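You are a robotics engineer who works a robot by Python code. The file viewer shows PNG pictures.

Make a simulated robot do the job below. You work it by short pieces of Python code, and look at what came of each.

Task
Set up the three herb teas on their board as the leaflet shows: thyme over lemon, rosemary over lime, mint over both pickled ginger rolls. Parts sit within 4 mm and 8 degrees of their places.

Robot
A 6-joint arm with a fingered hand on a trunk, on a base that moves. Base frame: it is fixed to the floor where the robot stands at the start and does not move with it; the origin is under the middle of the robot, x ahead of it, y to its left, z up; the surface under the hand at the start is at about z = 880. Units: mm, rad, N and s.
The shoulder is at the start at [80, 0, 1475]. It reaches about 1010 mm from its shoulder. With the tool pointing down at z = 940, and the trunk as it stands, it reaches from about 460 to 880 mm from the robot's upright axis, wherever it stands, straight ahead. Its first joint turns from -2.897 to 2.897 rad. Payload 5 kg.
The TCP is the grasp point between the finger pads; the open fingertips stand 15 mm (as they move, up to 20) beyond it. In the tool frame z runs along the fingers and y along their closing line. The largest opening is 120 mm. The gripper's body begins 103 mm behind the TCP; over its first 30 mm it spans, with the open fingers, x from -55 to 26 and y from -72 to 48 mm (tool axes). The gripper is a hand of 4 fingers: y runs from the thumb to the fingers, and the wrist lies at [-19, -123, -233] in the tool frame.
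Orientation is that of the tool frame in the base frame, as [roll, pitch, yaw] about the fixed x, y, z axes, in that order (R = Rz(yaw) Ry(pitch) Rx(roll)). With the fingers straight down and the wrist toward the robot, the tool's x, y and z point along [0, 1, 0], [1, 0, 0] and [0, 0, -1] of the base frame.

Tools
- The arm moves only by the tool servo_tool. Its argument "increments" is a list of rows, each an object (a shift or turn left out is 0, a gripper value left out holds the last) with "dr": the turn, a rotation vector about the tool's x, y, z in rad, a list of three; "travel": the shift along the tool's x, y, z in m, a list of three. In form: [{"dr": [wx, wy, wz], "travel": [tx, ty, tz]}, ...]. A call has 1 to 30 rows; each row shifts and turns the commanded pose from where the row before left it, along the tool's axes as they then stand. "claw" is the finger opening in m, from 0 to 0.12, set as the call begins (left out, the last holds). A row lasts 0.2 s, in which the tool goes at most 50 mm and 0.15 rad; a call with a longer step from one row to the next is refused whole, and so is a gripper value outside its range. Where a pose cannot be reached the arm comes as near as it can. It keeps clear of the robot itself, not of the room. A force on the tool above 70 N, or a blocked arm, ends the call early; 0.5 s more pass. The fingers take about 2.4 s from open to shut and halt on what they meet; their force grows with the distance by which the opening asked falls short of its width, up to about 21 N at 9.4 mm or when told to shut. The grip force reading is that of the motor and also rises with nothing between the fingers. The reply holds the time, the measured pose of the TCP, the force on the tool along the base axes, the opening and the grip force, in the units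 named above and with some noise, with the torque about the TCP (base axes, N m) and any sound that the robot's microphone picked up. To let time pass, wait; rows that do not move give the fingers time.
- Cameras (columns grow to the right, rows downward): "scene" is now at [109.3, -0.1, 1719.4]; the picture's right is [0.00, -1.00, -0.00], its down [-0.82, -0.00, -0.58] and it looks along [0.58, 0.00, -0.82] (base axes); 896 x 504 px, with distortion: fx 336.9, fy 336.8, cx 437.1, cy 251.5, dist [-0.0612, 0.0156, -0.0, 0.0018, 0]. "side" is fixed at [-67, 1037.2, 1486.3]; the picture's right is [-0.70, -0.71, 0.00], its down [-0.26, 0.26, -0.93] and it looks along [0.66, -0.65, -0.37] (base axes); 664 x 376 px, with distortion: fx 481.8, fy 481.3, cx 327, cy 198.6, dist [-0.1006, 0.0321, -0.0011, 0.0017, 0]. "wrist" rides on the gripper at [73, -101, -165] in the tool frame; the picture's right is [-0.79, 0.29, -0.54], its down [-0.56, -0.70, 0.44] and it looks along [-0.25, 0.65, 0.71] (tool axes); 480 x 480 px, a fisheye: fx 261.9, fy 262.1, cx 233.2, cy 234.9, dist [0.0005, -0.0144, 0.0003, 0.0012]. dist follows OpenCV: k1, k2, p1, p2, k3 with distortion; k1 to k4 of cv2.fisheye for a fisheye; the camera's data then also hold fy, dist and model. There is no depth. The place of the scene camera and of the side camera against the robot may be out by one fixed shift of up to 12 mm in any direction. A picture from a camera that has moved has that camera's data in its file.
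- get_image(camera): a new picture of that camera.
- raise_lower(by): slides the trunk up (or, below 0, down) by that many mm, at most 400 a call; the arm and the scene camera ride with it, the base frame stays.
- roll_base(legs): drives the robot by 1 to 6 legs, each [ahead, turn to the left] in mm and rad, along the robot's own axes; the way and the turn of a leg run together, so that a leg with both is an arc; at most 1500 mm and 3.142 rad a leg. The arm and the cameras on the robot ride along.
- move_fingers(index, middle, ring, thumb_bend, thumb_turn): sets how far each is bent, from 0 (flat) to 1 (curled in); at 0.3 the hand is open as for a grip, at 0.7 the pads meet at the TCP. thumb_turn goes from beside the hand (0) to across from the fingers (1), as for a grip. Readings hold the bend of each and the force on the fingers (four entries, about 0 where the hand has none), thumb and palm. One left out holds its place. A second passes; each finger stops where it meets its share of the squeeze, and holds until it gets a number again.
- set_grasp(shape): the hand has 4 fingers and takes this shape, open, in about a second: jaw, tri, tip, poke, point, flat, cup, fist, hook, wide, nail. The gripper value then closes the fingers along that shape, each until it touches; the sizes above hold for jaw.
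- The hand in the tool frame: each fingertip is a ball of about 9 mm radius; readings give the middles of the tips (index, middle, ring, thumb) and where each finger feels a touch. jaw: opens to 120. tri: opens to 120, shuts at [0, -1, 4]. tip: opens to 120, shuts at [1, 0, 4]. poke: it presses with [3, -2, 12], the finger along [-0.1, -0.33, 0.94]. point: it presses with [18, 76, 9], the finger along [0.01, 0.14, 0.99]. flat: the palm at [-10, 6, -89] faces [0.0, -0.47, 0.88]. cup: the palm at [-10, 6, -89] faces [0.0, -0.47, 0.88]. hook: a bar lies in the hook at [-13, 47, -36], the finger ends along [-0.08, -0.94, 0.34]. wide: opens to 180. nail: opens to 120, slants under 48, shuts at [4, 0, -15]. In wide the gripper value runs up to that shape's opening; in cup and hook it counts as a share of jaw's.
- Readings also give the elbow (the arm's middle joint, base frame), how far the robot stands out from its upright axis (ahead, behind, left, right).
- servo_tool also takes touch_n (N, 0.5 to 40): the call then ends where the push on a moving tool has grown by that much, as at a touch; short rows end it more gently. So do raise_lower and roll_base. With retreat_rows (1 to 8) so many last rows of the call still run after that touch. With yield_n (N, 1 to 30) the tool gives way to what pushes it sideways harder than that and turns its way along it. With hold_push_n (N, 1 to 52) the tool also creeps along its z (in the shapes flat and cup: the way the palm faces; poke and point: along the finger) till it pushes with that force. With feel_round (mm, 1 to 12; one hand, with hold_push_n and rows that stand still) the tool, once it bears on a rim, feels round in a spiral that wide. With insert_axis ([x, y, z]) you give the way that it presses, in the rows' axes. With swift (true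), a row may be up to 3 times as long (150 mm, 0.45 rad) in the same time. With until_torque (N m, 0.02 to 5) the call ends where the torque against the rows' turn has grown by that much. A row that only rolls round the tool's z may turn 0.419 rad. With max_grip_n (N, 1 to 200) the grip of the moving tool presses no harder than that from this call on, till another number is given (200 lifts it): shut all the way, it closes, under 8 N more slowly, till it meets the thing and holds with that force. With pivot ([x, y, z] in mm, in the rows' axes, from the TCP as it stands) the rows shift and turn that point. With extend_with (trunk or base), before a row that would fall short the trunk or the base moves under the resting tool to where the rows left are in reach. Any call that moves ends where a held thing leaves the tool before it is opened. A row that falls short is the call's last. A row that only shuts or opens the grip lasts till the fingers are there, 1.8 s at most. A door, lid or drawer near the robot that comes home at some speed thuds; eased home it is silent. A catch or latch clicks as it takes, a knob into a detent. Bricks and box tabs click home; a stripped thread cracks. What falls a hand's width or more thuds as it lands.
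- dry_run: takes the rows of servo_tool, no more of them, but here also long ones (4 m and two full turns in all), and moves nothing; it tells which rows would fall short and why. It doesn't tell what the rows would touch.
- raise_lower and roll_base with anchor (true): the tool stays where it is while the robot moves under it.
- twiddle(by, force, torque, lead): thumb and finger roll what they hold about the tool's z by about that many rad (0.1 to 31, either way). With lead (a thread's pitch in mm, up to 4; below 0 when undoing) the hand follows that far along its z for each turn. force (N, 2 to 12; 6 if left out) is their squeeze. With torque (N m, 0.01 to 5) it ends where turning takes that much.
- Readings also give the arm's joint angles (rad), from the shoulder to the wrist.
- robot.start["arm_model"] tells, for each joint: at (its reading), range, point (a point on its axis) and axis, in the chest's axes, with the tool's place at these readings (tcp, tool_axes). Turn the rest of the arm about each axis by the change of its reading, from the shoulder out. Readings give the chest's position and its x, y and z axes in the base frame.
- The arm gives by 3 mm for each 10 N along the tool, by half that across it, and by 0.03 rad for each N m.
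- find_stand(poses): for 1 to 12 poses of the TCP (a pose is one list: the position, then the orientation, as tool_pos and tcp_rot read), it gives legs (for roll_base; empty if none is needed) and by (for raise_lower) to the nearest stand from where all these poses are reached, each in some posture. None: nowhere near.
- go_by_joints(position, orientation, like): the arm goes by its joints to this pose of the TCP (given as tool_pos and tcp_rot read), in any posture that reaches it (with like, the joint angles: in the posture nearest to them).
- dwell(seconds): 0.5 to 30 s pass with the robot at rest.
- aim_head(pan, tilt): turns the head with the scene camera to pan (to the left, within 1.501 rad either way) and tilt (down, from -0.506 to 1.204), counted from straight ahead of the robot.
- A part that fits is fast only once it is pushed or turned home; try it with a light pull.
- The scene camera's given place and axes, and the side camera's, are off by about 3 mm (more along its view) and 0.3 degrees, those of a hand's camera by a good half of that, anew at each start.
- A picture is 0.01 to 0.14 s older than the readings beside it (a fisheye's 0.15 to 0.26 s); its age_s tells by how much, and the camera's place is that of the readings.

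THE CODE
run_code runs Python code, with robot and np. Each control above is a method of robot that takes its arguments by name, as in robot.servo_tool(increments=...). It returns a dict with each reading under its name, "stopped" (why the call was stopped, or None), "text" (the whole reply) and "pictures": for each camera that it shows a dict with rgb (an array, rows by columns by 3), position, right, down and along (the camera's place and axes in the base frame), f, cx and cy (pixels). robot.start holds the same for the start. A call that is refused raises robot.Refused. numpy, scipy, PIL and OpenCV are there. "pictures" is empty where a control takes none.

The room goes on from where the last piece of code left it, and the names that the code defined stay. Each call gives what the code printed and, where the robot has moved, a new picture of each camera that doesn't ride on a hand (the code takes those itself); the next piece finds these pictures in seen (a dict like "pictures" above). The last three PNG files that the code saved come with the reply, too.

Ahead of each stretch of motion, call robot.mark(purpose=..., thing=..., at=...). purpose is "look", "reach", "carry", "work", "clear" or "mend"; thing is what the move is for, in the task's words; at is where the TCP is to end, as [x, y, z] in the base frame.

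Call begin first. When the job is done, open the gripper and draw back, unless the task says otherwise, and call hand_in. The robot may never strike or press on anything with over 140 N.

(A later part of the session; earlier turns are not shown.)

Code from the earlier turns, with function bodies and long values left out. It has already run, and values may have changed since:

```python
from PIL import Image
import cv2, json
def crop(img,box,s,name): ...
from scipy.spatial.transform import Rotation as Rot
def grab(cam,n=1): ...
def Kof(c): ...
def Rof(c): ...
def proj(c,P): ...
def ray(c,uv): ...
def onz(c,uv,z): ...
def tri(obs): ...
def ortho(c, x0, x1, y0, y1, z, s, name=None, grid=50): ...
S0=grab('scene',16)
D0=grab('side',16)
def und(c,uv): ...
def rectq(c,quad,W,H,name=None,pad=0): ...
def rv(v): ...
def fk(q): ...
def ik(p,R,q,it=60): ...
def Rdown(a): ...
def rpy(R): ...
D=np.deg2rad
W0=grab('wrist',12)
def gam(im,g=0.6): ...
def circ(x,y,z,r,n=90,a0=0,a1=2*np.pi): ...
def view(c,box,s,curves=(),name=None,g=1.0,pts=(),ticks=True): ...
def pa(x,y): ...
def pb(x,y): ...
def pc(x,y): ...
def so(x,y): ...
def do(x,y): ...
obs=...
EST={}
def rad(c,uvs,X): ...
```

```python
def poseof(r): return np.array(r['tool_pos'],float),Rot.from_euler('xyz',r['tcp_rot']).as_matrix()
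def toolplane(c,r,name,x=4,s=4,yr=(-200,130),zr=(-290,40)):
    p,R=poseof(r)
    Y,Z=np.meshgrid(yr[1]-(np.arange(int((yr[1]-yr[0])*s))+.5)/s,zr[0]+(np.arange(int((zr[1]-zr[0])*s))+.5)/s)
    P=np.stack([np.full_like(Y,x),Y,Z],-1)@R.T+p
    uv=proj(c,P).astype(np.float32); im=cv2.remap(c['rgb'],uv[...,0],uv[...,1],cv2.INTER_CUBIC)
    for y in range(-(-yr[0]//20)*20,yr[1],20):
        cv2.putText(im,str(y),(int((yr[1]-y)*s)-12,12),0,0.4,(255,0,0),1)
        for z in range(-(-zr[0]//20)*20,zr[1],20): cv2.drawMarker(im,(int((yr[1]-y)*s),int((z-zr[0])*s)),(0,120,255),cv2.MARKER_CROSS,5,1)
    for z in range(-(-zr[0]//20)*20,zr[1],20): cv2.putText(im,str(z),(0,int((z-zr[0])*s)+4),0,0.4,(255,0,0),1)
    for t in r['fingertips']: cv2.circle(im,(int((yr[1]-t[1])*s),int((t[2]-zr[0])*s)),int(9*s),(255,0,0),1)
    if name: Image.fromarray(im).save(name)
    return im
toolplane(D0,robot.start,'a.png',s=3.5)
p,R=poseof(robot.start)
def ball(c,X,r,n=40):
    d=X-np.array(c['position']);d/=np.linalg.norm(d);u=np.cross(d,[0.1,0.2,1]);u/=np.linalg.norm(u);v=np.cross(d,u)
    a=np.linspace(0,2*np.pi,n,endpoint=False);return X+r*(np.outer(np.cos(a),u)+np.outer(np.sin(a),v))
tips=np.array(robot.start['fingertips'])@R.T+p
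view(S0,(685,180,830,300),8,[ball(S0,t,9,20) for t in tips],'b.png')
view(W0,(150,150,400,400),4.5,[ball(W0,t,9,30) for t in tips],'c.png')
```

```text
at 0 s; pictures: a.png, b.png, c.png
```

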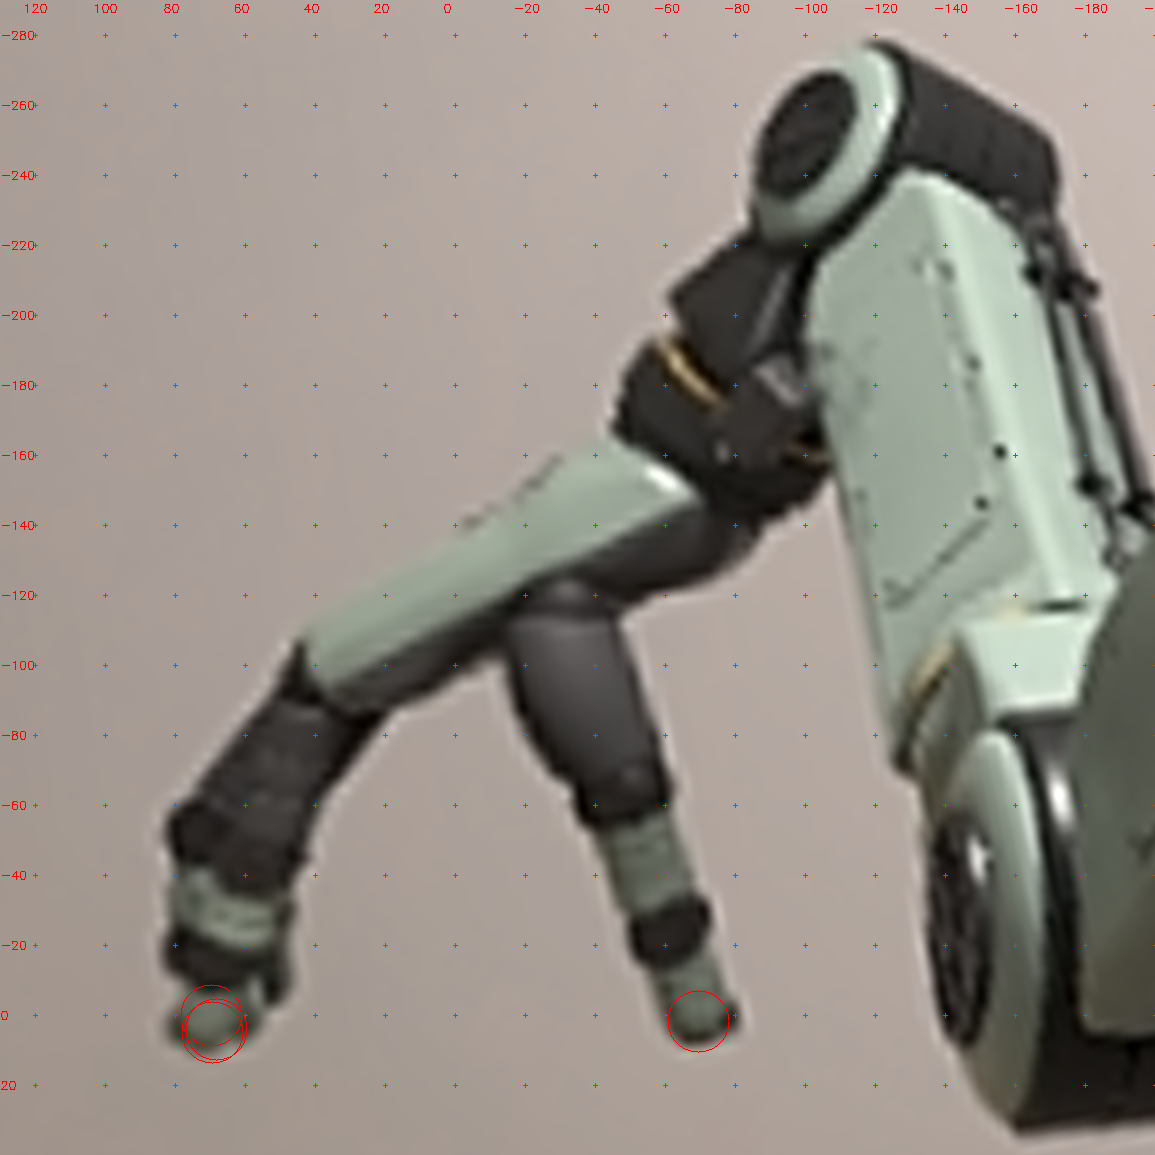

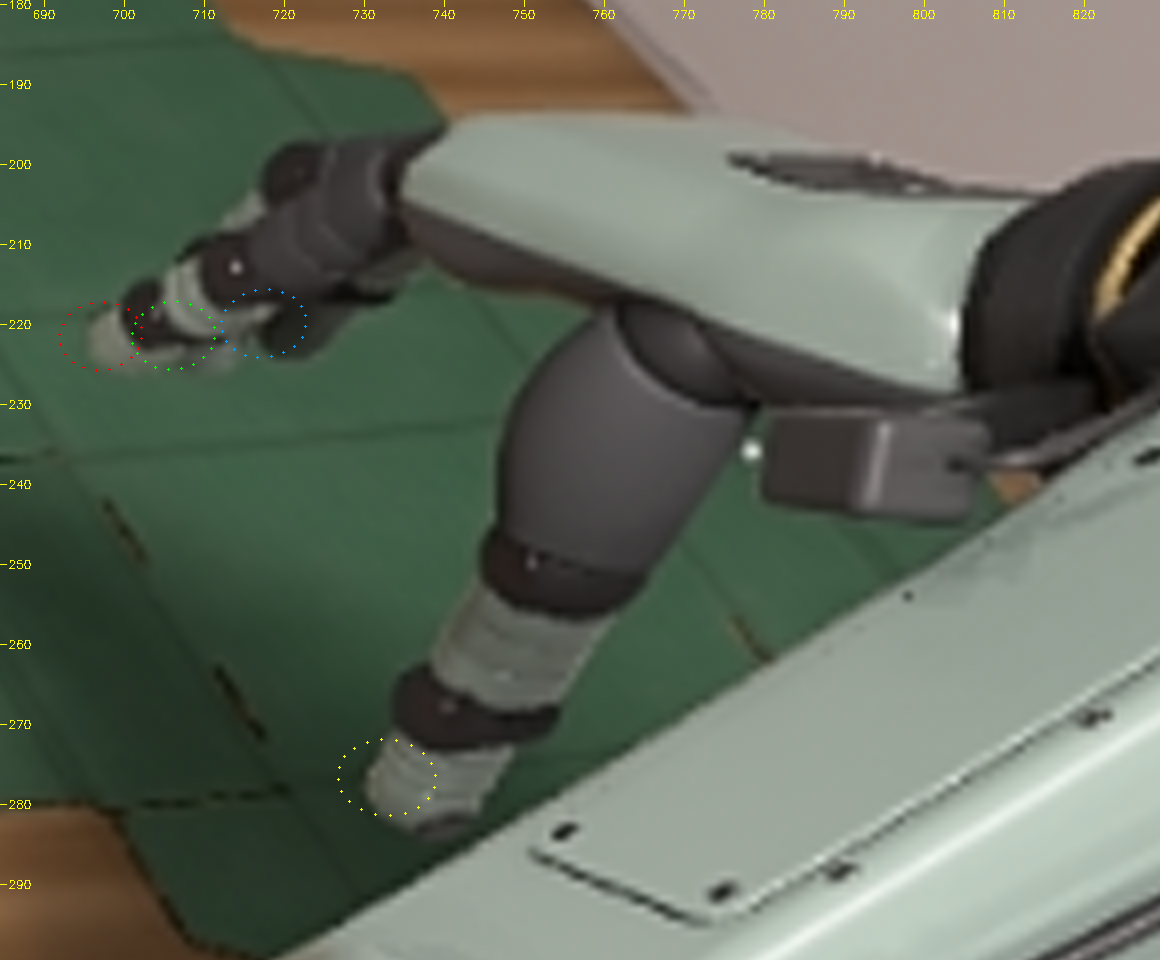

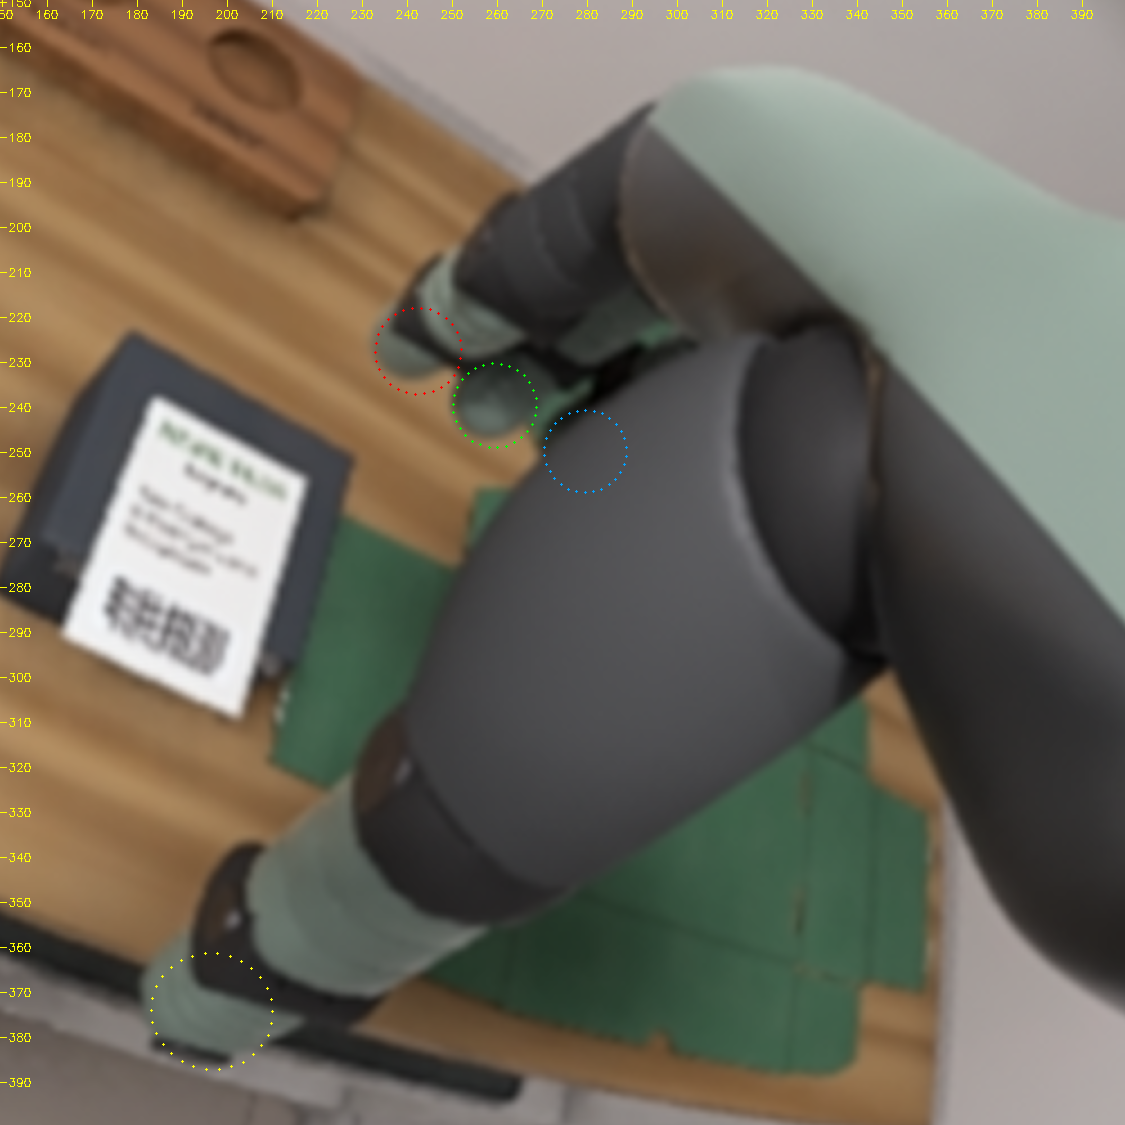

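```python
def Rz(a): return rv([0,0,a])
def solve(p,R,stand,q0=None):
    x,y,h,z=stand
    Rc=Rz(h); pc_=Rc.T@(np.array(p,float)-[x,y,z]); Rr=Rc.T@R
    if q0 is None:
        w=pc_+Rr@np.array([-19.4,-122.9,-233.]); 
        q0=np.array([-np.arctan2(w[1],w[0]-80),0.6,0,1.4,0,-1.3,0])
    q,e=ik(pc_,Rr,q0)
    pts=fk(q)[2]@Rc.T+[x,y,z]
    return q,e,pts
H=[np.array(v,float) for v in [(935,-260),(947,-378),(959,-495)]]
tests={'H3 coaster':([959,-495,918],[-25,-15,0]),'H1 coaster':([935,-260,918],[0]),'H3 glass':([959,-495,990],[-15,0]),'H3 high':([959,-495,1130],[-15]),
'c1':([476,363,900],[51]),'c3':([497,174,900],[65]),'g1':([506,68,980],[40,10]),'g1 up':([506,68,1040],[40]),'g3':([744,-122,980],[20]),
'lime':([685,305,898],[45]),'gingerB':([688,363,893],[0,45,90]),'thyme':([570,370,890],[-20,160,70]),'inf3':([638,-117,975],[10]),'inf3 up':([638,-117,1080],[10]),'lidG':([533,-126,908],[10]),'lidG up':([533,-126,960],[10])}
for sy in (-180,-230):
  for z in (1330,1400):
    st=(76-0.101*sy,sy,-0.05,z); print('stand',st)
    for k,(p,hs) in tests.items():
        s=''
        for h in hs:
            q,e,pts=solve(p,Rdown(D(h)),st)
            s+=f' | h{h} e{e:.0f} q2 {q[1]:.2f} q4 {q[3]:.2f} q6 {q[5]:.2f} el {pts[3].round()}'
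        print('  ',k,s)
```

```text
stand (94.18, -180, -0.05, 1330)
   H3 coaster  | h-25 e0 q2 1.10 q4 0.51 q6 -0.96 el [ 525. -330. 1178.] | h-15 e0 q2 1.14 q4 0.41 q6 -0.92 el [ 526. -343. 1196.] | h0 e13 q2 1.29 q4 0.09 q6 -0.82 el [ 534. -363. 1255.]
   H1 coaster  | h0 e0 q2 0.78 q4 1.15 q6 -1.29 el [ 484. -230. 1068.]
   H3 glass  | h-15 e0 q2 1.13 q4 0.65 q6 -1.14 el [ 525. -342. 1191.] | h0 e0 q2 1.25 q4 0.39 q6 -1.07 el [ 530. -362. 1238.]
   H3 high  | h-15 e0 q2 1.29 q4 0.73 q6 -1.37 el [ 540. -349. 1253.]
   c1  | h51 e0 q2 0.41 q4 1.76 q6 -1.54 el [269. -10. 972.]
   c3  | h65 e0 q2 0.14 q4 2.16 q6 -1.71 el [ 249. -122.  933.]
   g1  | h40 e0 q2 0.15 q4 2.49 q6 -2.00 el [ 258. -131.  933.] | h10 e14 q2 0.16 q4 2.48 q6 -2.01 el [ 247. -112.  934.]
   g1 up  | h40 e81 q2 0.34 q4 2.56 q6 -2.01 el [319. -93. 959.]
   g3  | h20 e0 q2 0.45 q4 1.99 q6 -1.81 el [ 385. -183.  980.]
   lime  | h45 e0 q2 0.60 q4 1.42 q6 -1.38 el [ 371.  -10. 1017.]
   gingerB  | h0 e0 q2 0.80 q4 1.04 q6 -1.44 el [ 364.   72. 1074.] | h45 e0 q2 0.71 q4 1.21 q6 -1.27 el [ 381.   26. 1046.] | h90 e0 q2 0.89 q4 0.86 q6 -1.34 el [ 440.   28. 1103.]
   thyme  | h-20 e0 q2 0.74 q4 1.14 q6 -1.76 el [ 304.   91. 1056.] | h160 e19 q2 1.28 q4 0.03 q6 -1.60 el [ 455.  103. 1251.] | h70 e0 q2 0.56 q4 1.48 q6 -1.42 el [ 337.    5. 1005.]
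   inf3  | h10 e0 q2 0.23 q4 2.34 q6 -1.93 el [ 305. -174.  943.]
   inf3 up  | h10 e97 q2 0.52 q4 2.42 q6 -2.01 el [ 409. -167.  996.]
   lidG  | h10 e0 q2 -0.14 q4 2.53 q6 -1.74 el [ 154. -185.  922.]
   lidG up  | h10 e18 q2 -0.02 q4 2.57 q6 -1.95 el [ 206. -182.  922.]
stand (94.18, -180, -0.05, 1400)
   H3 coaster  | h-25 e16 q2 1.17 q4 0.16 q6 -0.68 el [ 534. -333. 1275.] | h-15 e19 q2 1.15 q4 0.20 q6 -0.70 el [ 527. -343. 1268.] | h0 e29 q2 1.15 q4 0.20 q6 -0.76 el [ 521. -356. 1269.]
   H1 coaster  | h0 e0 q2 0.74 q4 1.01 q6 -1.12 el [ 475. -229. 1127.]
   H3 glass  | h-15 e0 q2 1.14 q4 0.42 q6 -0.93 el [ 526. -342. 1265.] | h0 e12 q2 1.30 q4 0.08 q6 -0.82 el [ 534. -364. 1328.]
   H3 high  | h-15 e0 q2 1.19 q4 0.72 q6 -1.28 el [ 532. -345. 1285.]
   c1  | h51 e0 q2 0.34 q4 1.65 q6 -1.35 el [ 257.  -31. 1030.]
   c3  | h65 e0 q2 0.05 q4 2.04 q6 -1.50 el [ 221. -145.  996.]
   g1  | h40 e0 q2 -0.01 q4 2.39 q6 -1.74 el [ 203. -166.  993.] | h10 e0 q2 0.00 q4 2.38 q6 -1.81 el [ 202. -156.  993.]
   g1 up  | h40 e0 q2 0.12 q4 2.48 q6 -1.96 el [ 249. -137. 1001.]
   g3  | h20 e0 q2 0.34 q4 1.91 q6 -1.63 el [ 347. -183. 1029.]
   lime  | h45 e0 q2 0.56 q4 1.29 q6 -1.21 el [ 359.  -20. 1075.]
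   gingerB  | h0 e0 q2 0.78 q4 0.86 q6 -1.27 el [ 361.   69. 1139.] | h45 e0 q2 0.68 q4 1.06 q6 -1.09 el [ 375.   19. 1107.] | h90 e0 q2 0.90 q4 0.63 q6 -1.15 el [ 443.   30. 1178.]
   thyme  | h-20 e0 q2 0.72 q4 0.98 q6 -1.61 el [ 301.   85. 1119.] | h160 e31 q2 0.99 q4 0.50 q6 -1.69 el [ 426.   74. 1207.] | h70 e0 q2 0.51 q4 1.35 q6 -1.25 el [ 326.   -7. 1064.]
   inf3  | h10 e0 q2 0.09 q4 2.25 q6 -1.70 el [ 251. -178.  998.]
   inf3 up  | h10 e11 q2 0.31 q4 2.37 q6 -2.01 el [ 336. -172. 1025.]
   lidG  | h10 e0 q2 -0.26 q4 2.38 q6 -1.48 el [ 106. -189.  997.]
   lidG up  | h10 e0 q2 -0.18 q4 2.49 q6 -1.67 el [ 139. -186.  993.]
stand (99.23, -230, -0.05, 1330)
   H3 coaster  | h-25 e0 q2 0.97 q4 0.78 q6 -1.10 el [ 516. -350. 1130.] | h-15 e0 q2 0.98 q4 0.75 q6 -1.09 el [ 516. -361. 1136.] | h0 e0 q2 1.05 q4 0.60 q6 -1.06 el [ 522. -380. 1162.]
   H1 coaster  | h0 e0 q2 0.75 q4 1.21 q6 -1.31 el [ 484. -256. 1058.]
   H3 glass  | h-15 e0 q2 1.02 q4 0.88 q6 -1.26 el [ 523. -364. 1150.] | h0 e0 q2 1.07 q4 0.76 q6 -1.24 el [ 525. -382. 1170.]
   H3 high  | h-15 e0 q2 1.19 q4 0.93 q6 -1.49 el [ 546. -373. 1216.]
   c1  | h51 e0 q2 0.50 q4 1.60 q6 -1.48 el [279. -26. 992.]
   c3  | h65 e0 q2 0.21 q4 2.08 q6 -1.66 el [ 265. -147.  940.]
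   g1  | h40 e0 q2 0.20 q4 2.42 q6 -1.97 el [ 269. -158.  938.] | h10 e11 q2 0.22 q4 2.38 q6 -2.01 el [ 258. -135.  941.]
   g1 up  | h40 e62 q2 0.36 q4 2.48 q6 -2.01 el [ 317. -117.  964.]
   g3  | h20 e0 q2 0.44 q4 1.99 q6 -1.80 el [ 387. -210.  979.]
   lime  | h45 e0 q2 0.68 q4 1.28 q6 -1.31 el [ 380.  -30. 1038.]
   gingerB  | h0 e0 q2 0.94 q4 0.75 q6 -1.33 el [ 375.   59. 1123.] | h45 e0 q2 0.81 q4 1.02 q6 -1.18 el [ 391.    8. 1078.] | h90 e0 q2 1.03 q4 0.58 q6 -1.19 el [ 454.   12. 1153.]
   thyme  | h-20 e0 q2 0.89 q4 0.85 q6 -1.67 el [ 313.   80. 1104.] | h160 e49 q2 1.13 q4 0.39 q6 -1.74 el [ 434.   55. 1193.] | h70 e0 q2 0.65 q4 1.31 q6 -1.34 el [ 347.  -14. 1029.]
   inf3  | h10 e0 q2 0.24 q4 2.33 q6 -1.92 el [ 309. -205.  943.]
   inf3 up  | h10 e94 q2 0.52 q4 2.42 q6 -2.01 el [ 410. -182.  996.]
   lidG  | h10 e0 q2 -0.14 q4 2.52 q6 -1.74 el [ 163. -238.  921.]
   lidG up  | h10 e14 q2 -0.01 q4 2.57 q6 -1.95 el [ 213. -224.  923.]
stand (99.23, -230, -0.05, 1400)
   H3 coaster  | h-25 e0 q2 0.99 q4 0.53 q6 -0.88 el [ 520. -351. 1208.] | h-15 e0 q2 1.01 q4 0.47 q6 -0.85 el [ 521. -363. 1218.] | h0 e43 q2 1.12 q4 0.25 q6 -0.79 el [ 532. -385. 1258.]
   H1 coaster  | h0 e0 q2 0.71 q4 1.08 q6 -1.14 el [ 473. -255. 1116.]
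   H3 glass  | h-15 e0 q2 0.98 q4 0.75 q6 -1.09 el [ 516. -361. 1206.] | h0 e0 q2 1.05 q4 0.61 q6 -1.07 el [ 522. -380. 1231.]
   H3 high  | h-15 e0 q2 1.09 q4 0.93 q6 -1.38 el [ 534. -368. 1248.]
   c1  | h51 e0 q2 0.45 q4 1.48 q6 -1.30 el [ 270.  -44. 1050.]
   c3  | h65 e0 q2 0.12 q4 1.96 q6 -1.47 el [ 241. -171. 1001.]
   g1  | h40 e0 q2 0.05 q4 2.33 q6 -1.73 el [ 223. -197.  995.] | h10 e0 q2 0.08 q4 2.29 q6 -1.83 el [ 223. -180.  997.]
   g1 up  | h40 e0 q2 0.17 q4 2.41 q6 -1.94 el [ 262. -164. 1006.]
   g3  | h20 e0 q2 0.34 q4 1.92 q6 -1.62 el [ 349. -215. 1029.]
   lime  | h45 e0 q2 0.64 q4 1.14 q6 -1.14 el [ 373.  -38. 1098.]
   gingerB  | h0 e0 q2 1.00 q4 0.43 q6 -1.11 el [ 381.   68. 1213.] | h45 e0 q2 0.80 q4 0.83 q6 -0.99 el [ 389.    6. 1144.] | h90 e11 q2 1.02 q4 0.39 q6 -1.02 el [ 453.   12. 1221.]
   thyme  | h-20 e0 q2 0.91 q4 0.60 q6 -1.49 el [ 315.   84. 1181.] | h160 e70 q2 1.07 q4 0.34 q6 -1.64 el [ 428.   48. 1240.] | h70 e0 q2 0.61 q4 1.17 q6 -1.17 el [ 340.  -23. 1089.]
   inf3  | h10 e0 q2 0.10 q4 2.24 q6 -1.70 el [ 256. -217.  999.]
   inf3 up  | h10 e10 q2 0.32 q4 2.36 q6 -2.01 el [ 339. -198. 1026.]
   lidG  | h10 e0 q2 -0.25 q4 2.37 q6 -1.48 el [ 117. -251.  996.]
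   lidG up  | h10 e0 q2 -0.17 q4 2.48 q6 -1.67 el [ 149. -242.  992.]
at 0 s; pictures: none, as the robot has not moved
```

```python
for n,a,b in [('green TR',(229,218),(291,194)),('green BR',(261,324),(347,336)),('herb TR',(253.5,148.5),(211.5,168.5)),('herb TL',(101,162),(15.5,229))]:
    print(n,tri([(S0,a),(D0,b)]))
from scipy.spatial.transform import Slerp
class ST: pass
st=ST(); st.p=np.array([495.7,-556.7,1192.0]); st.R=Rdown(0); st.r=robot.start; st.log=[]
def stand():
    r=st.r; x,y,h=r['robot x, y, heading']; return (x,y,h,r['chest position'][2])
def densify(wps,blend=60,p0=None,R0=None):
    P=[np.array(st.p if p0 is None else p0,float)];Rs=[st.R if R0 is None else R0];B=[0]
    for w in wps:
        P.append(np.array(w[0],float)); Rs.append(Rs[-1] if len(w)<2 or w[1] is None else w[1]); B.append(w[2] if len(w)>2 else blend)
    # 6-d polyline (position, rotation vector from the first pose), corners rounded
    ref=Rs[len(Rs)//2]
    V=np.array([np.r_[p,300*Rot.from_matrix(R@ref.T).as_rotvec()] for p,R in zip(P,Rs)])
    out=[V[0]];n=len(V)
    for i in range(1,n-1):
        a=V[i-1]-V[i];b=V[i+1]-V[i];la=np.linalg.norm(a);lb=np.linalg.norm(b)
        ra=min(B[i],la*(0.5 if i>1 else 0.8));rb=min(B[i],lb*(0.5 if i<n-2 else 0.8))
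        A=V[i]+a/la*ra;C=V[i]+b/lb*rb
        for t in np.linspace(0,1,14): out.append((1-t)**2*A+2*t*(1-t)*V[i]+t*t*C)
    out.append(V[-1]);out=np.array(out)
    return out,ref
def plan(wps,v=44,blend=60,acc=14,vend=None,p0=None,R0=None,nmax=30):
    V,ref=densify(wps,blend,p0,R0)
    d=np.diff(V,axis=0); ds=np.maximum(np.linalg.norm(d[:,:3],axis=1),np.linalg.norm(d[:,3:],axis=1)*1.1)+1e-9
    S=np.r_[0,np.cumsum(ds)];L=S[-1]
    ae=acc if vend is None else vend
    for n in range(1,200):
        i=np.arange(n); steps=np.minimum(np.minimum(acc*(i+1.),ae*(n-i-0.3)),v)
        if steps.sum()>=L: break
    s=np.cumsum(steps)*L/steps.sum()
    W=np.array([np.interp(s,S,V[:,k]) for k in range(6)]).T
    return [(w[:3],rv(w[3:]/300)@ref) for w in W]
def rows_of(poses,p0=None,R0=None):
    p=st.p if p0 is None else p0;R=st.R if R0 is None else R0;rows=[]
    for q,Q in poses:
        rows.append({'travel':(R.T@(q-p)/1000).tolist(),'dr':Rot.from_matrix(R.T@Q).as_rotvec().tolist()});p,R=q,Q
    return rows
# obstacles: upright cylinders name:(x,y,r,ztop)
OB={'g1':(506,68,42,997),'g2':(732,-17,42,997),'g3':(744,-122,42,997),'i1':(709,133,45,983),'i2':(612,75,45,983),'i3':(638,-117,45,983),'box':(590,-590,85,960)}
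def hand_spheres(op,ring=None):
    h=op/2+9.5; out=[]
    def fing(x,h):
        pts=np.array([[x,35,-93],[x,38+0.38*h,-50],[x,14+0.8*h,-20],[x,h,4]],float)
        for a,b in zip(pts[:-1],pts[1:]):
            for t in (0,.5): out.append(np.r_[a+(b-a)*t,11])
        out.append(np.r_[pts[-1],9])
    fing(8,h);fing(-14,h);fing(-36,69 if ring is None else ring);fing(-50,62 if ring is None else ring)
    for t,r in zip(np.linspace(0,1,7),(17,17,16,13,11,11,9)): out.append(np.r_[0,-30+(-h+30)*t,-115+118*t,r])
    for x in (10,-15,-42):
        for y,z in ((30,-100),(0,-118),(-30,-133),(-58,-146)): out.append(np.array([x,y,z,18]))
    out+= [np.array([-19,-80,-175,42]),np.array([-19,-123,-233,50]),np.array([78,-112,-178,28])]
    return np.array(out)
def clear_pts(S,skip=()):
    res={}
    for k,(x,y,r,zt) in OB.items():
        if k in skip: continue
        dr=np.hypot(S[:,0]-x,S[:,1]-y)-r;dz=S[:,2]-zt
        res[k]=(np.where((dr>0)&(dz>0),np.hypot(dr,dz),np.maximum(dr,dz))-S[:,3]).min()
    res['wall']=((990-0.101*S[:,1]-S[:,0])*0.995-S[:,3]).min()
    dx=400-0.101*S[:,1]-S[:,0];dz=S[:,2]-880
    res['top']=(np.where((dx>0)&(dz>0),np.hypot(dx,dz),np.maximum(dx,dz))-S[:,3]).min()
    dy=465-S[:,1];dz=S[:,2]-1110
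    res['leaf']=(np.where((dy>0)&(dz>0),np.hypot(dy,dz),np.maximum(dy,dz))-S[:,3]).min()
    return res
def check(poses,op=100,held=None,skip=(),sd=None,q=None,ring=None,verbose=True):
    sd=sd or stand(); q=np.array(st.r['joint angles'] if q is None else q); hs=hand_spheres(op,ring); worst={};qs=[];es=[]
    for i,(p,R) in enumerate(poses):
        q,e,pts=solve(p,R,sd,q);qs.append(q);es.append(e)
        sets={'hand':np.c_[hs[:,:3]@R.T+p,hs[:,3]]}
        A=[np.r_[pts[3],68]]+[np.r_[pts[4]+(pts[5]-pts[4])*t,r] for t,r in ((-.25,58),(0,55),(.3,55),(.6,52))]+[np.r_[pts[1]+(pts[3]-pts[1])*.75,70]]
        sets['arm']=np.array(A)
        if held is not None: sets['held']=np.c_[held[:,:3]@R.T+p,held[:,3]]
        for sn,S in sets.items():
            for k,v in clear_pts(S,skip).items():
                if v<worst.get((sn,k),(1e9,))[0]: worst[(sn,k)]=(round(float(v)),i)
    qs=np.array(qs)
    if verbose:
        print(len(poses),'rows; ik err %.1f'%max(es),'q4 %.2f..%.2f q6 %.2f..%.2f q2min %.2f dqmax %.2f'%(qs[:,3].min(),qs[:,3].max(),qs[:,5].min(),qs[:,5].max(),qs[:,1].min(),np.abs(np.diff(qs,axis=0)).max() if len(qs)>1 else 0),'| near:',{f'{a}-{b}':v for (a,b),v in worst.items() if v[0]<35})
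    return qs[-1]
def show(r):
    p,R=poseof(r)
    print('t',r['time_s'],'pos',r['tool_pos'],'err',(p-st.p).round(1),'rot err mrad',(1000*Rot.from_matrix(R@st.R.T).as_rotvec()).round(0),'F',r['contact_force'],'open',r['opening'],'grip',r['gripper_force'],'ff',r['finger forces'],'chest z',r['chest position'][2],'STOP' if r['stopped'] else '',r['stopped'] or '')
    for k in r:
        if k not in robot.start and k not in('taken',): print('   ',k,r[k])
def run(poses,**kw):
    assert len(poses)<=30
    r=robot.servo_tool(increments=rows_of(poses),**kw); st.r=r; st.log.append(r)
    st.p,st.R=poses[-1][0].copy(),poses[-1][1].copy(); show(r)
    if r['stopped']: st.p=poseof(r)[0]
    return r
def dry(poses): print(robot.dry_run(increments=rows_of(poses))['text'])
P1=plan([([660,-230,1120],Rdown(D(0)),250),([610,200,1060],Rdown(D(35)),200),([476,363,965],Rdown(D(51)))],v=47)
check(P1,op=120);dry(P1)
```

```text
green TR (array([ 602.4,  478.5, 1149.5]), [0.4, 0.4])
green BR (array([454.9, 470.9, 890. ]), [0.1, 0.1])
herb TR (array([ 850.8,  503.1, 1149.6]), [0.0, 0.0])
herb TL (array([ 803.9,  920.1, 1150.4]), [0.1, 0.1])
25 rows; ik err 0.0 q4 1.30..2.01 q6 -1.84..-1.41 q2min 0.15 dqmax 0.09 | near: {'hand-leaf': (32, 24)}
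every row is in reach
fingertips at the last pose, as now bent (base frame): [[513.0, 420.0, 961.0], [530.0, 407.0, 960.0], [547.0, 394.0, 965.0], [433.0, 309.0, 963.0]]
at 0 s; pictures: scene, side
```

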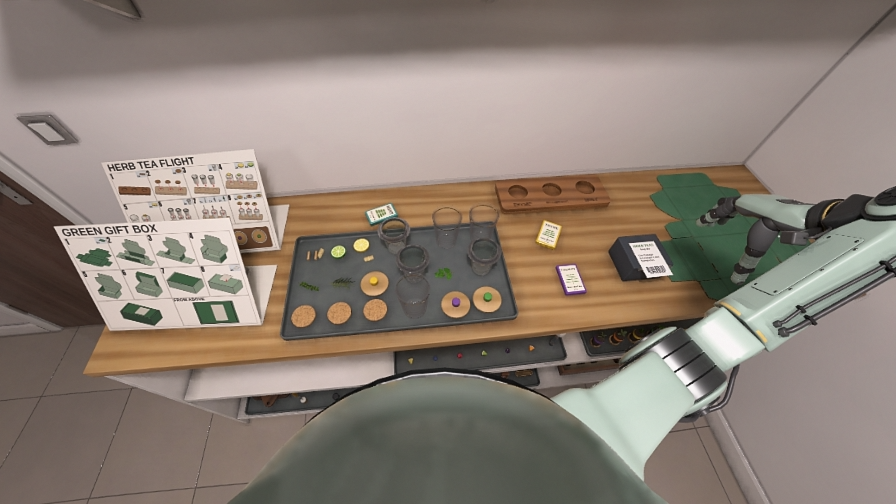

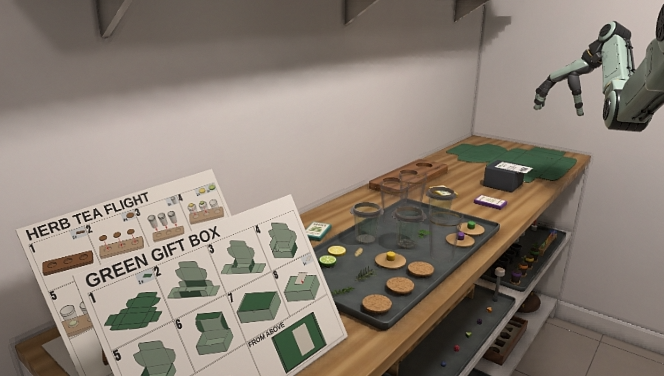

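```python
import inspect
src=inspect.getsource(clear_pts) if False else None
def clear_pts(S,skip=()):
    res={}
    for k,(x,y,r,zt) in OB.items():
        if k in skip: continue
        dr=np.hypot(S[:,0]-x,S[:,1]-y)-r;dz=S[:,2]-zt
        res[k]=(np.where((dr>0)&(dz>0),np.hypot(dr,dz),np.maximum(dr,dz))-S[:,3]).min()
    res['wall']=((990-0.101*S[:,1]-S[:,0])*0.995-S[:,3]).min()
    dx=400-0.101*S[:,1]-S[:,0];dz=S[:,2]-880
    res['top']=(np.where((dx>0)&(dz>0),np.hypot(dx,dz),np.maximum(dx,dz))-S[:,3]).min()
    dy=470+0.1*(S[:,0]-455).clip(0,400)*0.8-S[:,1];dz=S[:,2]-1152
    res['leaf']=(np.where((dy>0)&(dz>0),np.hypot(dy,dz),np.maximum(dy,dz))-S[:,3]).min()
    return res
def grab(cam,n=1):
    cs=[robot.get_image(camera=cam)['pictures'][cam] for i in range(n)]
    c=dict(cs[-1]); f=np.mean([k['rgb'].astype(np.float32) for k in cs],0)
    c['rgb']=np.clip(f+0.5,0,255).astype(np.uint8)
    c['pos_sd']=np.std([k['position'] for k in cs],0)
    for k in('position','right','down','along'): c[k]=np.mean([x[k] for x in cs],0)
    return c
robot.mark(purpose='reach',thing='first cork coaster',at=[476,363,903])
r=robot.set_grasp(shape='tri');st.r=r;show(r);print(r['fingertips'],r['bend'])
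P1=plan([([665,-230,1120],Rdown(D(0)),250),([615,170,1065],Rdown(D(32)))],v=47)
check(P1,op=120)
r=run(P1,claw=0.082);print(r['fingertips'],r['bend']);print(r['text'])
W1=grab('wrist',8);print(W1['pos_sd'],W1['age_s'])
view(W1,(0,0,480,480),2.4,name='a.png')
```

```text
t 0.9 pos [494.9, -557.3, 1192.3] err [-0.8 -0.6  0.3] rot err mrad [-1.  2.  0.] F [-0.2, 0.3, 0.5] open 118.6 grip 0.1 ff [0.0, 0.0, 0.1, 0.0, 0.0, 0.1] chest z 1475.6  
[[11.0, 68.4, 3.4], [-11.5, 68.3, 5.1], [-33.5, -7.4, -62.8], [-0.3, -69.7, 2.3]] [0.31, 0.3, 0.94, 0.3, 0.97]
20 rows; ik err 0.0 q4 1.30..2.00 q6 -1.84..-1.67 q2min 0.33 dqmax 0.09 | near: {}
t 5.4 pos [614.4, 169.6, 1066.3] err [-0.6 -0.4  1.3] rot err mrad [-3.  3.  1.] F [0.1, -0.8, 0.2] open 80.6 grip 0.1 ff [0.0, 0.0, 0.0, 0.0, 0.0, 0.0] chest z 1475.6  
    joints allow a turn about the tool's z of [1.396, -1.047]
[[11.1, 50.4, 5.1], [-11.2, 49.2, 5.0], [-32.2, -8.0, -64.9], [-0.5, -51.1, 2.3]] [0.42, 0.43, 0.95, 0.44, 0.99]
time_s: 5.4
tool_pos: [614.4, 169.6, 1066.3]
tcp_rot: [-3.137, 0.001, 2.13]
contact_force: [0.1, -0.8, 0.2]
torque: [-0.03, 0.03, -0.01]
opening: 80.6
gripper_force: 0.1
shape: tri
bend: [0.42, 0.43, 0.95, 0.44, 0.99]
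finger forces: [0.0, 0.0, 0.0, 0.0, 0.0, 0.0]
fingertips: [[11.1, 50.4, 5.1], [-11.2, 49.2, 5.0], [-32.2, -8.0, -64.9], [-0.5, -51.1, 2.3]]
joint angles: [-0.199, 0.333, 0.0, 1.962, 0.213, -1.681, -0.271]
elbow: [246.5, 33.5, 1102.9]
joints allow a turn about the tool's z of: [1.396, -1.047]
trunk travel left (down, up): [-755.0, 85.0]
robot x, y, heading: [-0.5, 0.7, 0.001]
stands out: [700.0, 296.0, 338.0, 338.0]
chest position: [0.4, -0.1, 1475.6]
chest axes: [[1.0, 0.0, 0.0], [0.0, 1.0, -0.0001], [0.0, 0.0001, 1.0]]
head pan, tilt: [0.003, 0.958]
[0. 0. 0.] 0.254
at 5 s; pictures: scene, side, a.png
```

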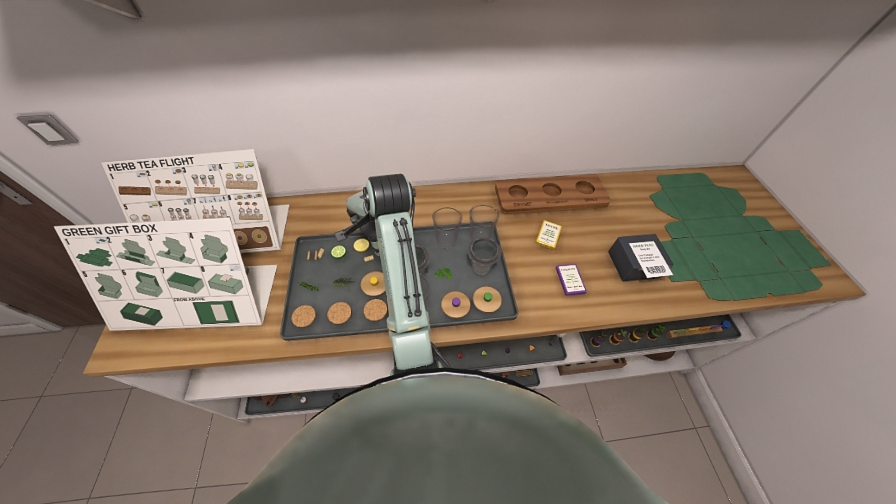

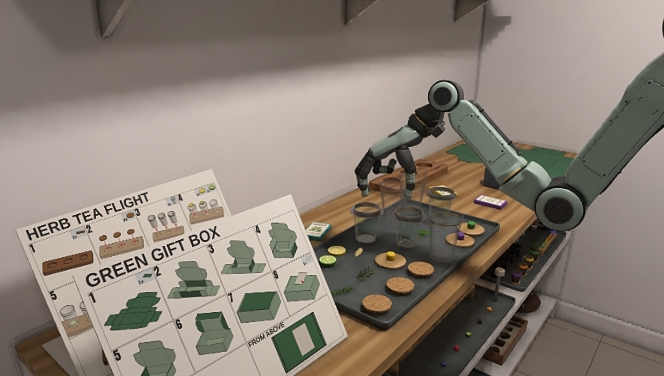

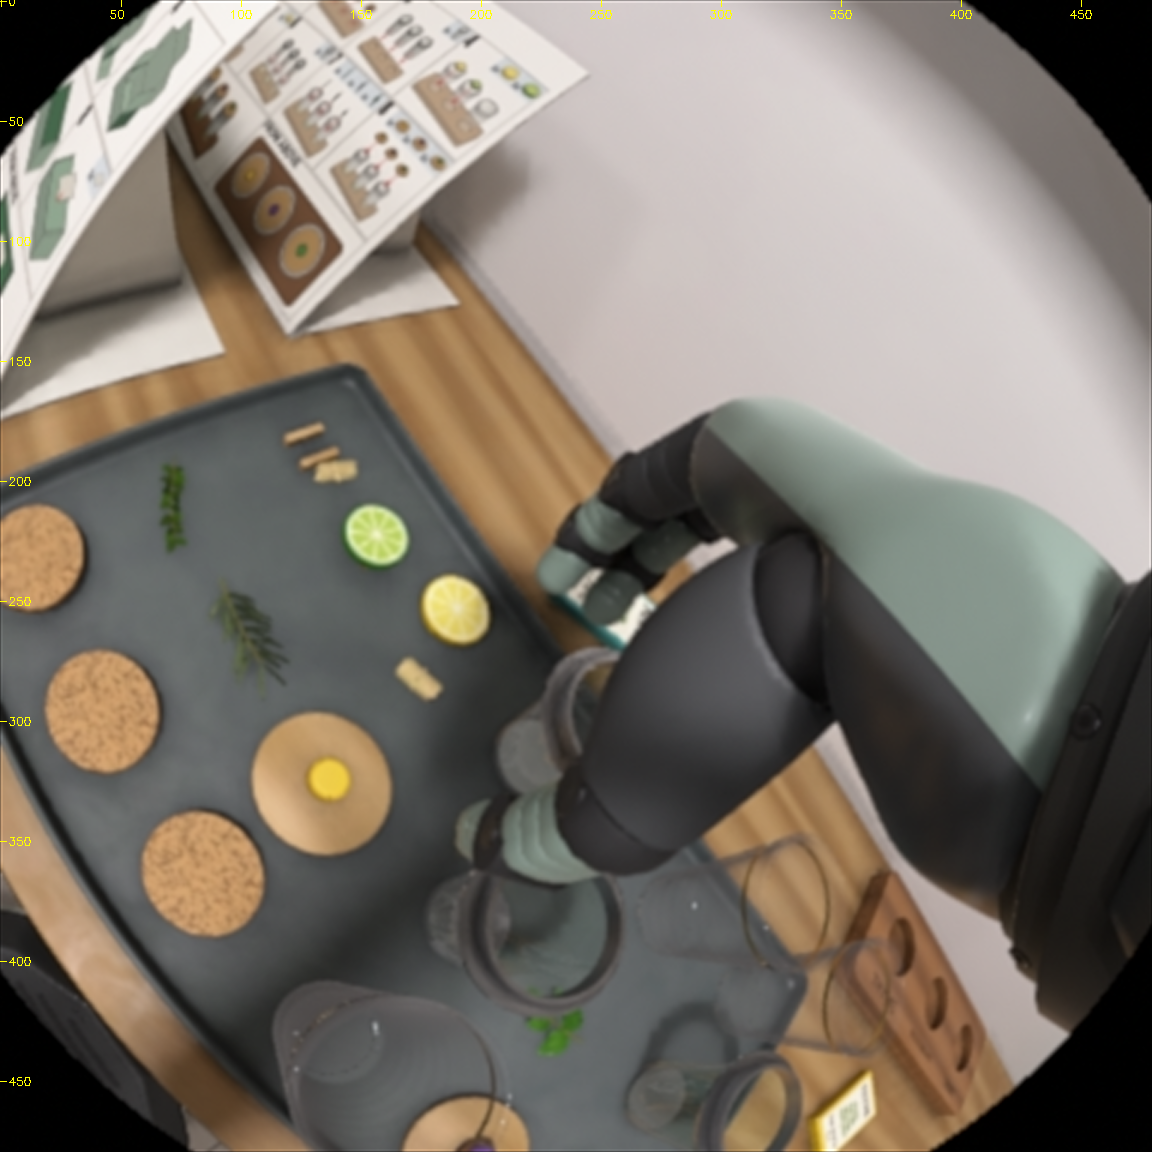

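```python
TL=np.array([803.9,927,1148]);TR=np.array([850.8,509,1148])
print(tri([(W1,(121,139.5)),(S0,(280,249))]),tri([(W1,(245.5,30)),(S0,(253.5,148.5))]))
def planeview(c,O,U,V,W,Hh,s,name=None,sharp=0):
    u,v=np.meshgrid((np.arange(int(W*s))+.5)/s,(np.arange(int(Hh*s))+.5)/s)
    P=O+u[...,None]*U+v[...,None]*V
    uv=proj(c,P).astype(np.float32); im=cv2.remap(c['rgb'],uv[...,0],uv[...,1],cv2.INTER_LANCZOS4)
    if sharp: g=cv2.GaussianBlur(im,(0,0),sharp); im=cv2.addWeighted(im,1.9,g,-0.9,0)
    if name: Image.fromarray(im).save(name)
    return im
BR=np.array([703,495,888.]);LU=(TR-TL)/np.linalg.norm(TR-TL);LV=(BR-TR);LV-=LU*(LV@LU);LV/=np.linalg.norm(LV)
planeview(W1,TL,LU,LV,430,310,3.4,'a.png',5)
ortho(W1,420,770,130,430,893,3.5,'b.png')
view(W1,(0,340,140,480),7,name='c.png',g=0.55)
for z in (100,200,300,400): print(z,onz(W1,[(20,380),(45,410),(75,470),(30,400)],z).tolist())
```

```text
(array([693.9, 480.2, 898.8]), [0.1, 0.1]) (array([ 849.7,  506.8, 1147.1]), [3.9, 3.9])
100 [[224.95342054244253, 210.08172916477807, 100.0], [256.09627560120305, 65.68191451647981, 100.0], [196.4279544376081, -205.35642409177984, 100.0], [219.99574203568784, 125.05652415876379, 100.0]]
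200 [[248.46510175386535, 207.3239924384335, 200.0], [276.8536581428849, 75.69501131346576, 200.0], [222.4624503748497, -171.37248280834666, 200.0], [243.94588424532017, 129.8184836388413, 200.0]]
300 [[271.9767829652882, 204.56625571208892, 300.0], [297.6110406845668, 85.70810811045172, 300.0], [248.49694631209147, -137.38854152491336, 300.0], [267.89602645495245, 134.5804431189188, 300.0]]
400 [[295.488464176711, 201.80851898574434, 400.0], [318.36842322624864, 95.72120490743768, 400.0], [274.53144224933317, -103.40460024148007, 400.0], [291.84616866458475, 139.34240259899627, 400.0]]
at 5 s; pictures: a.png, b.png, c.png
```

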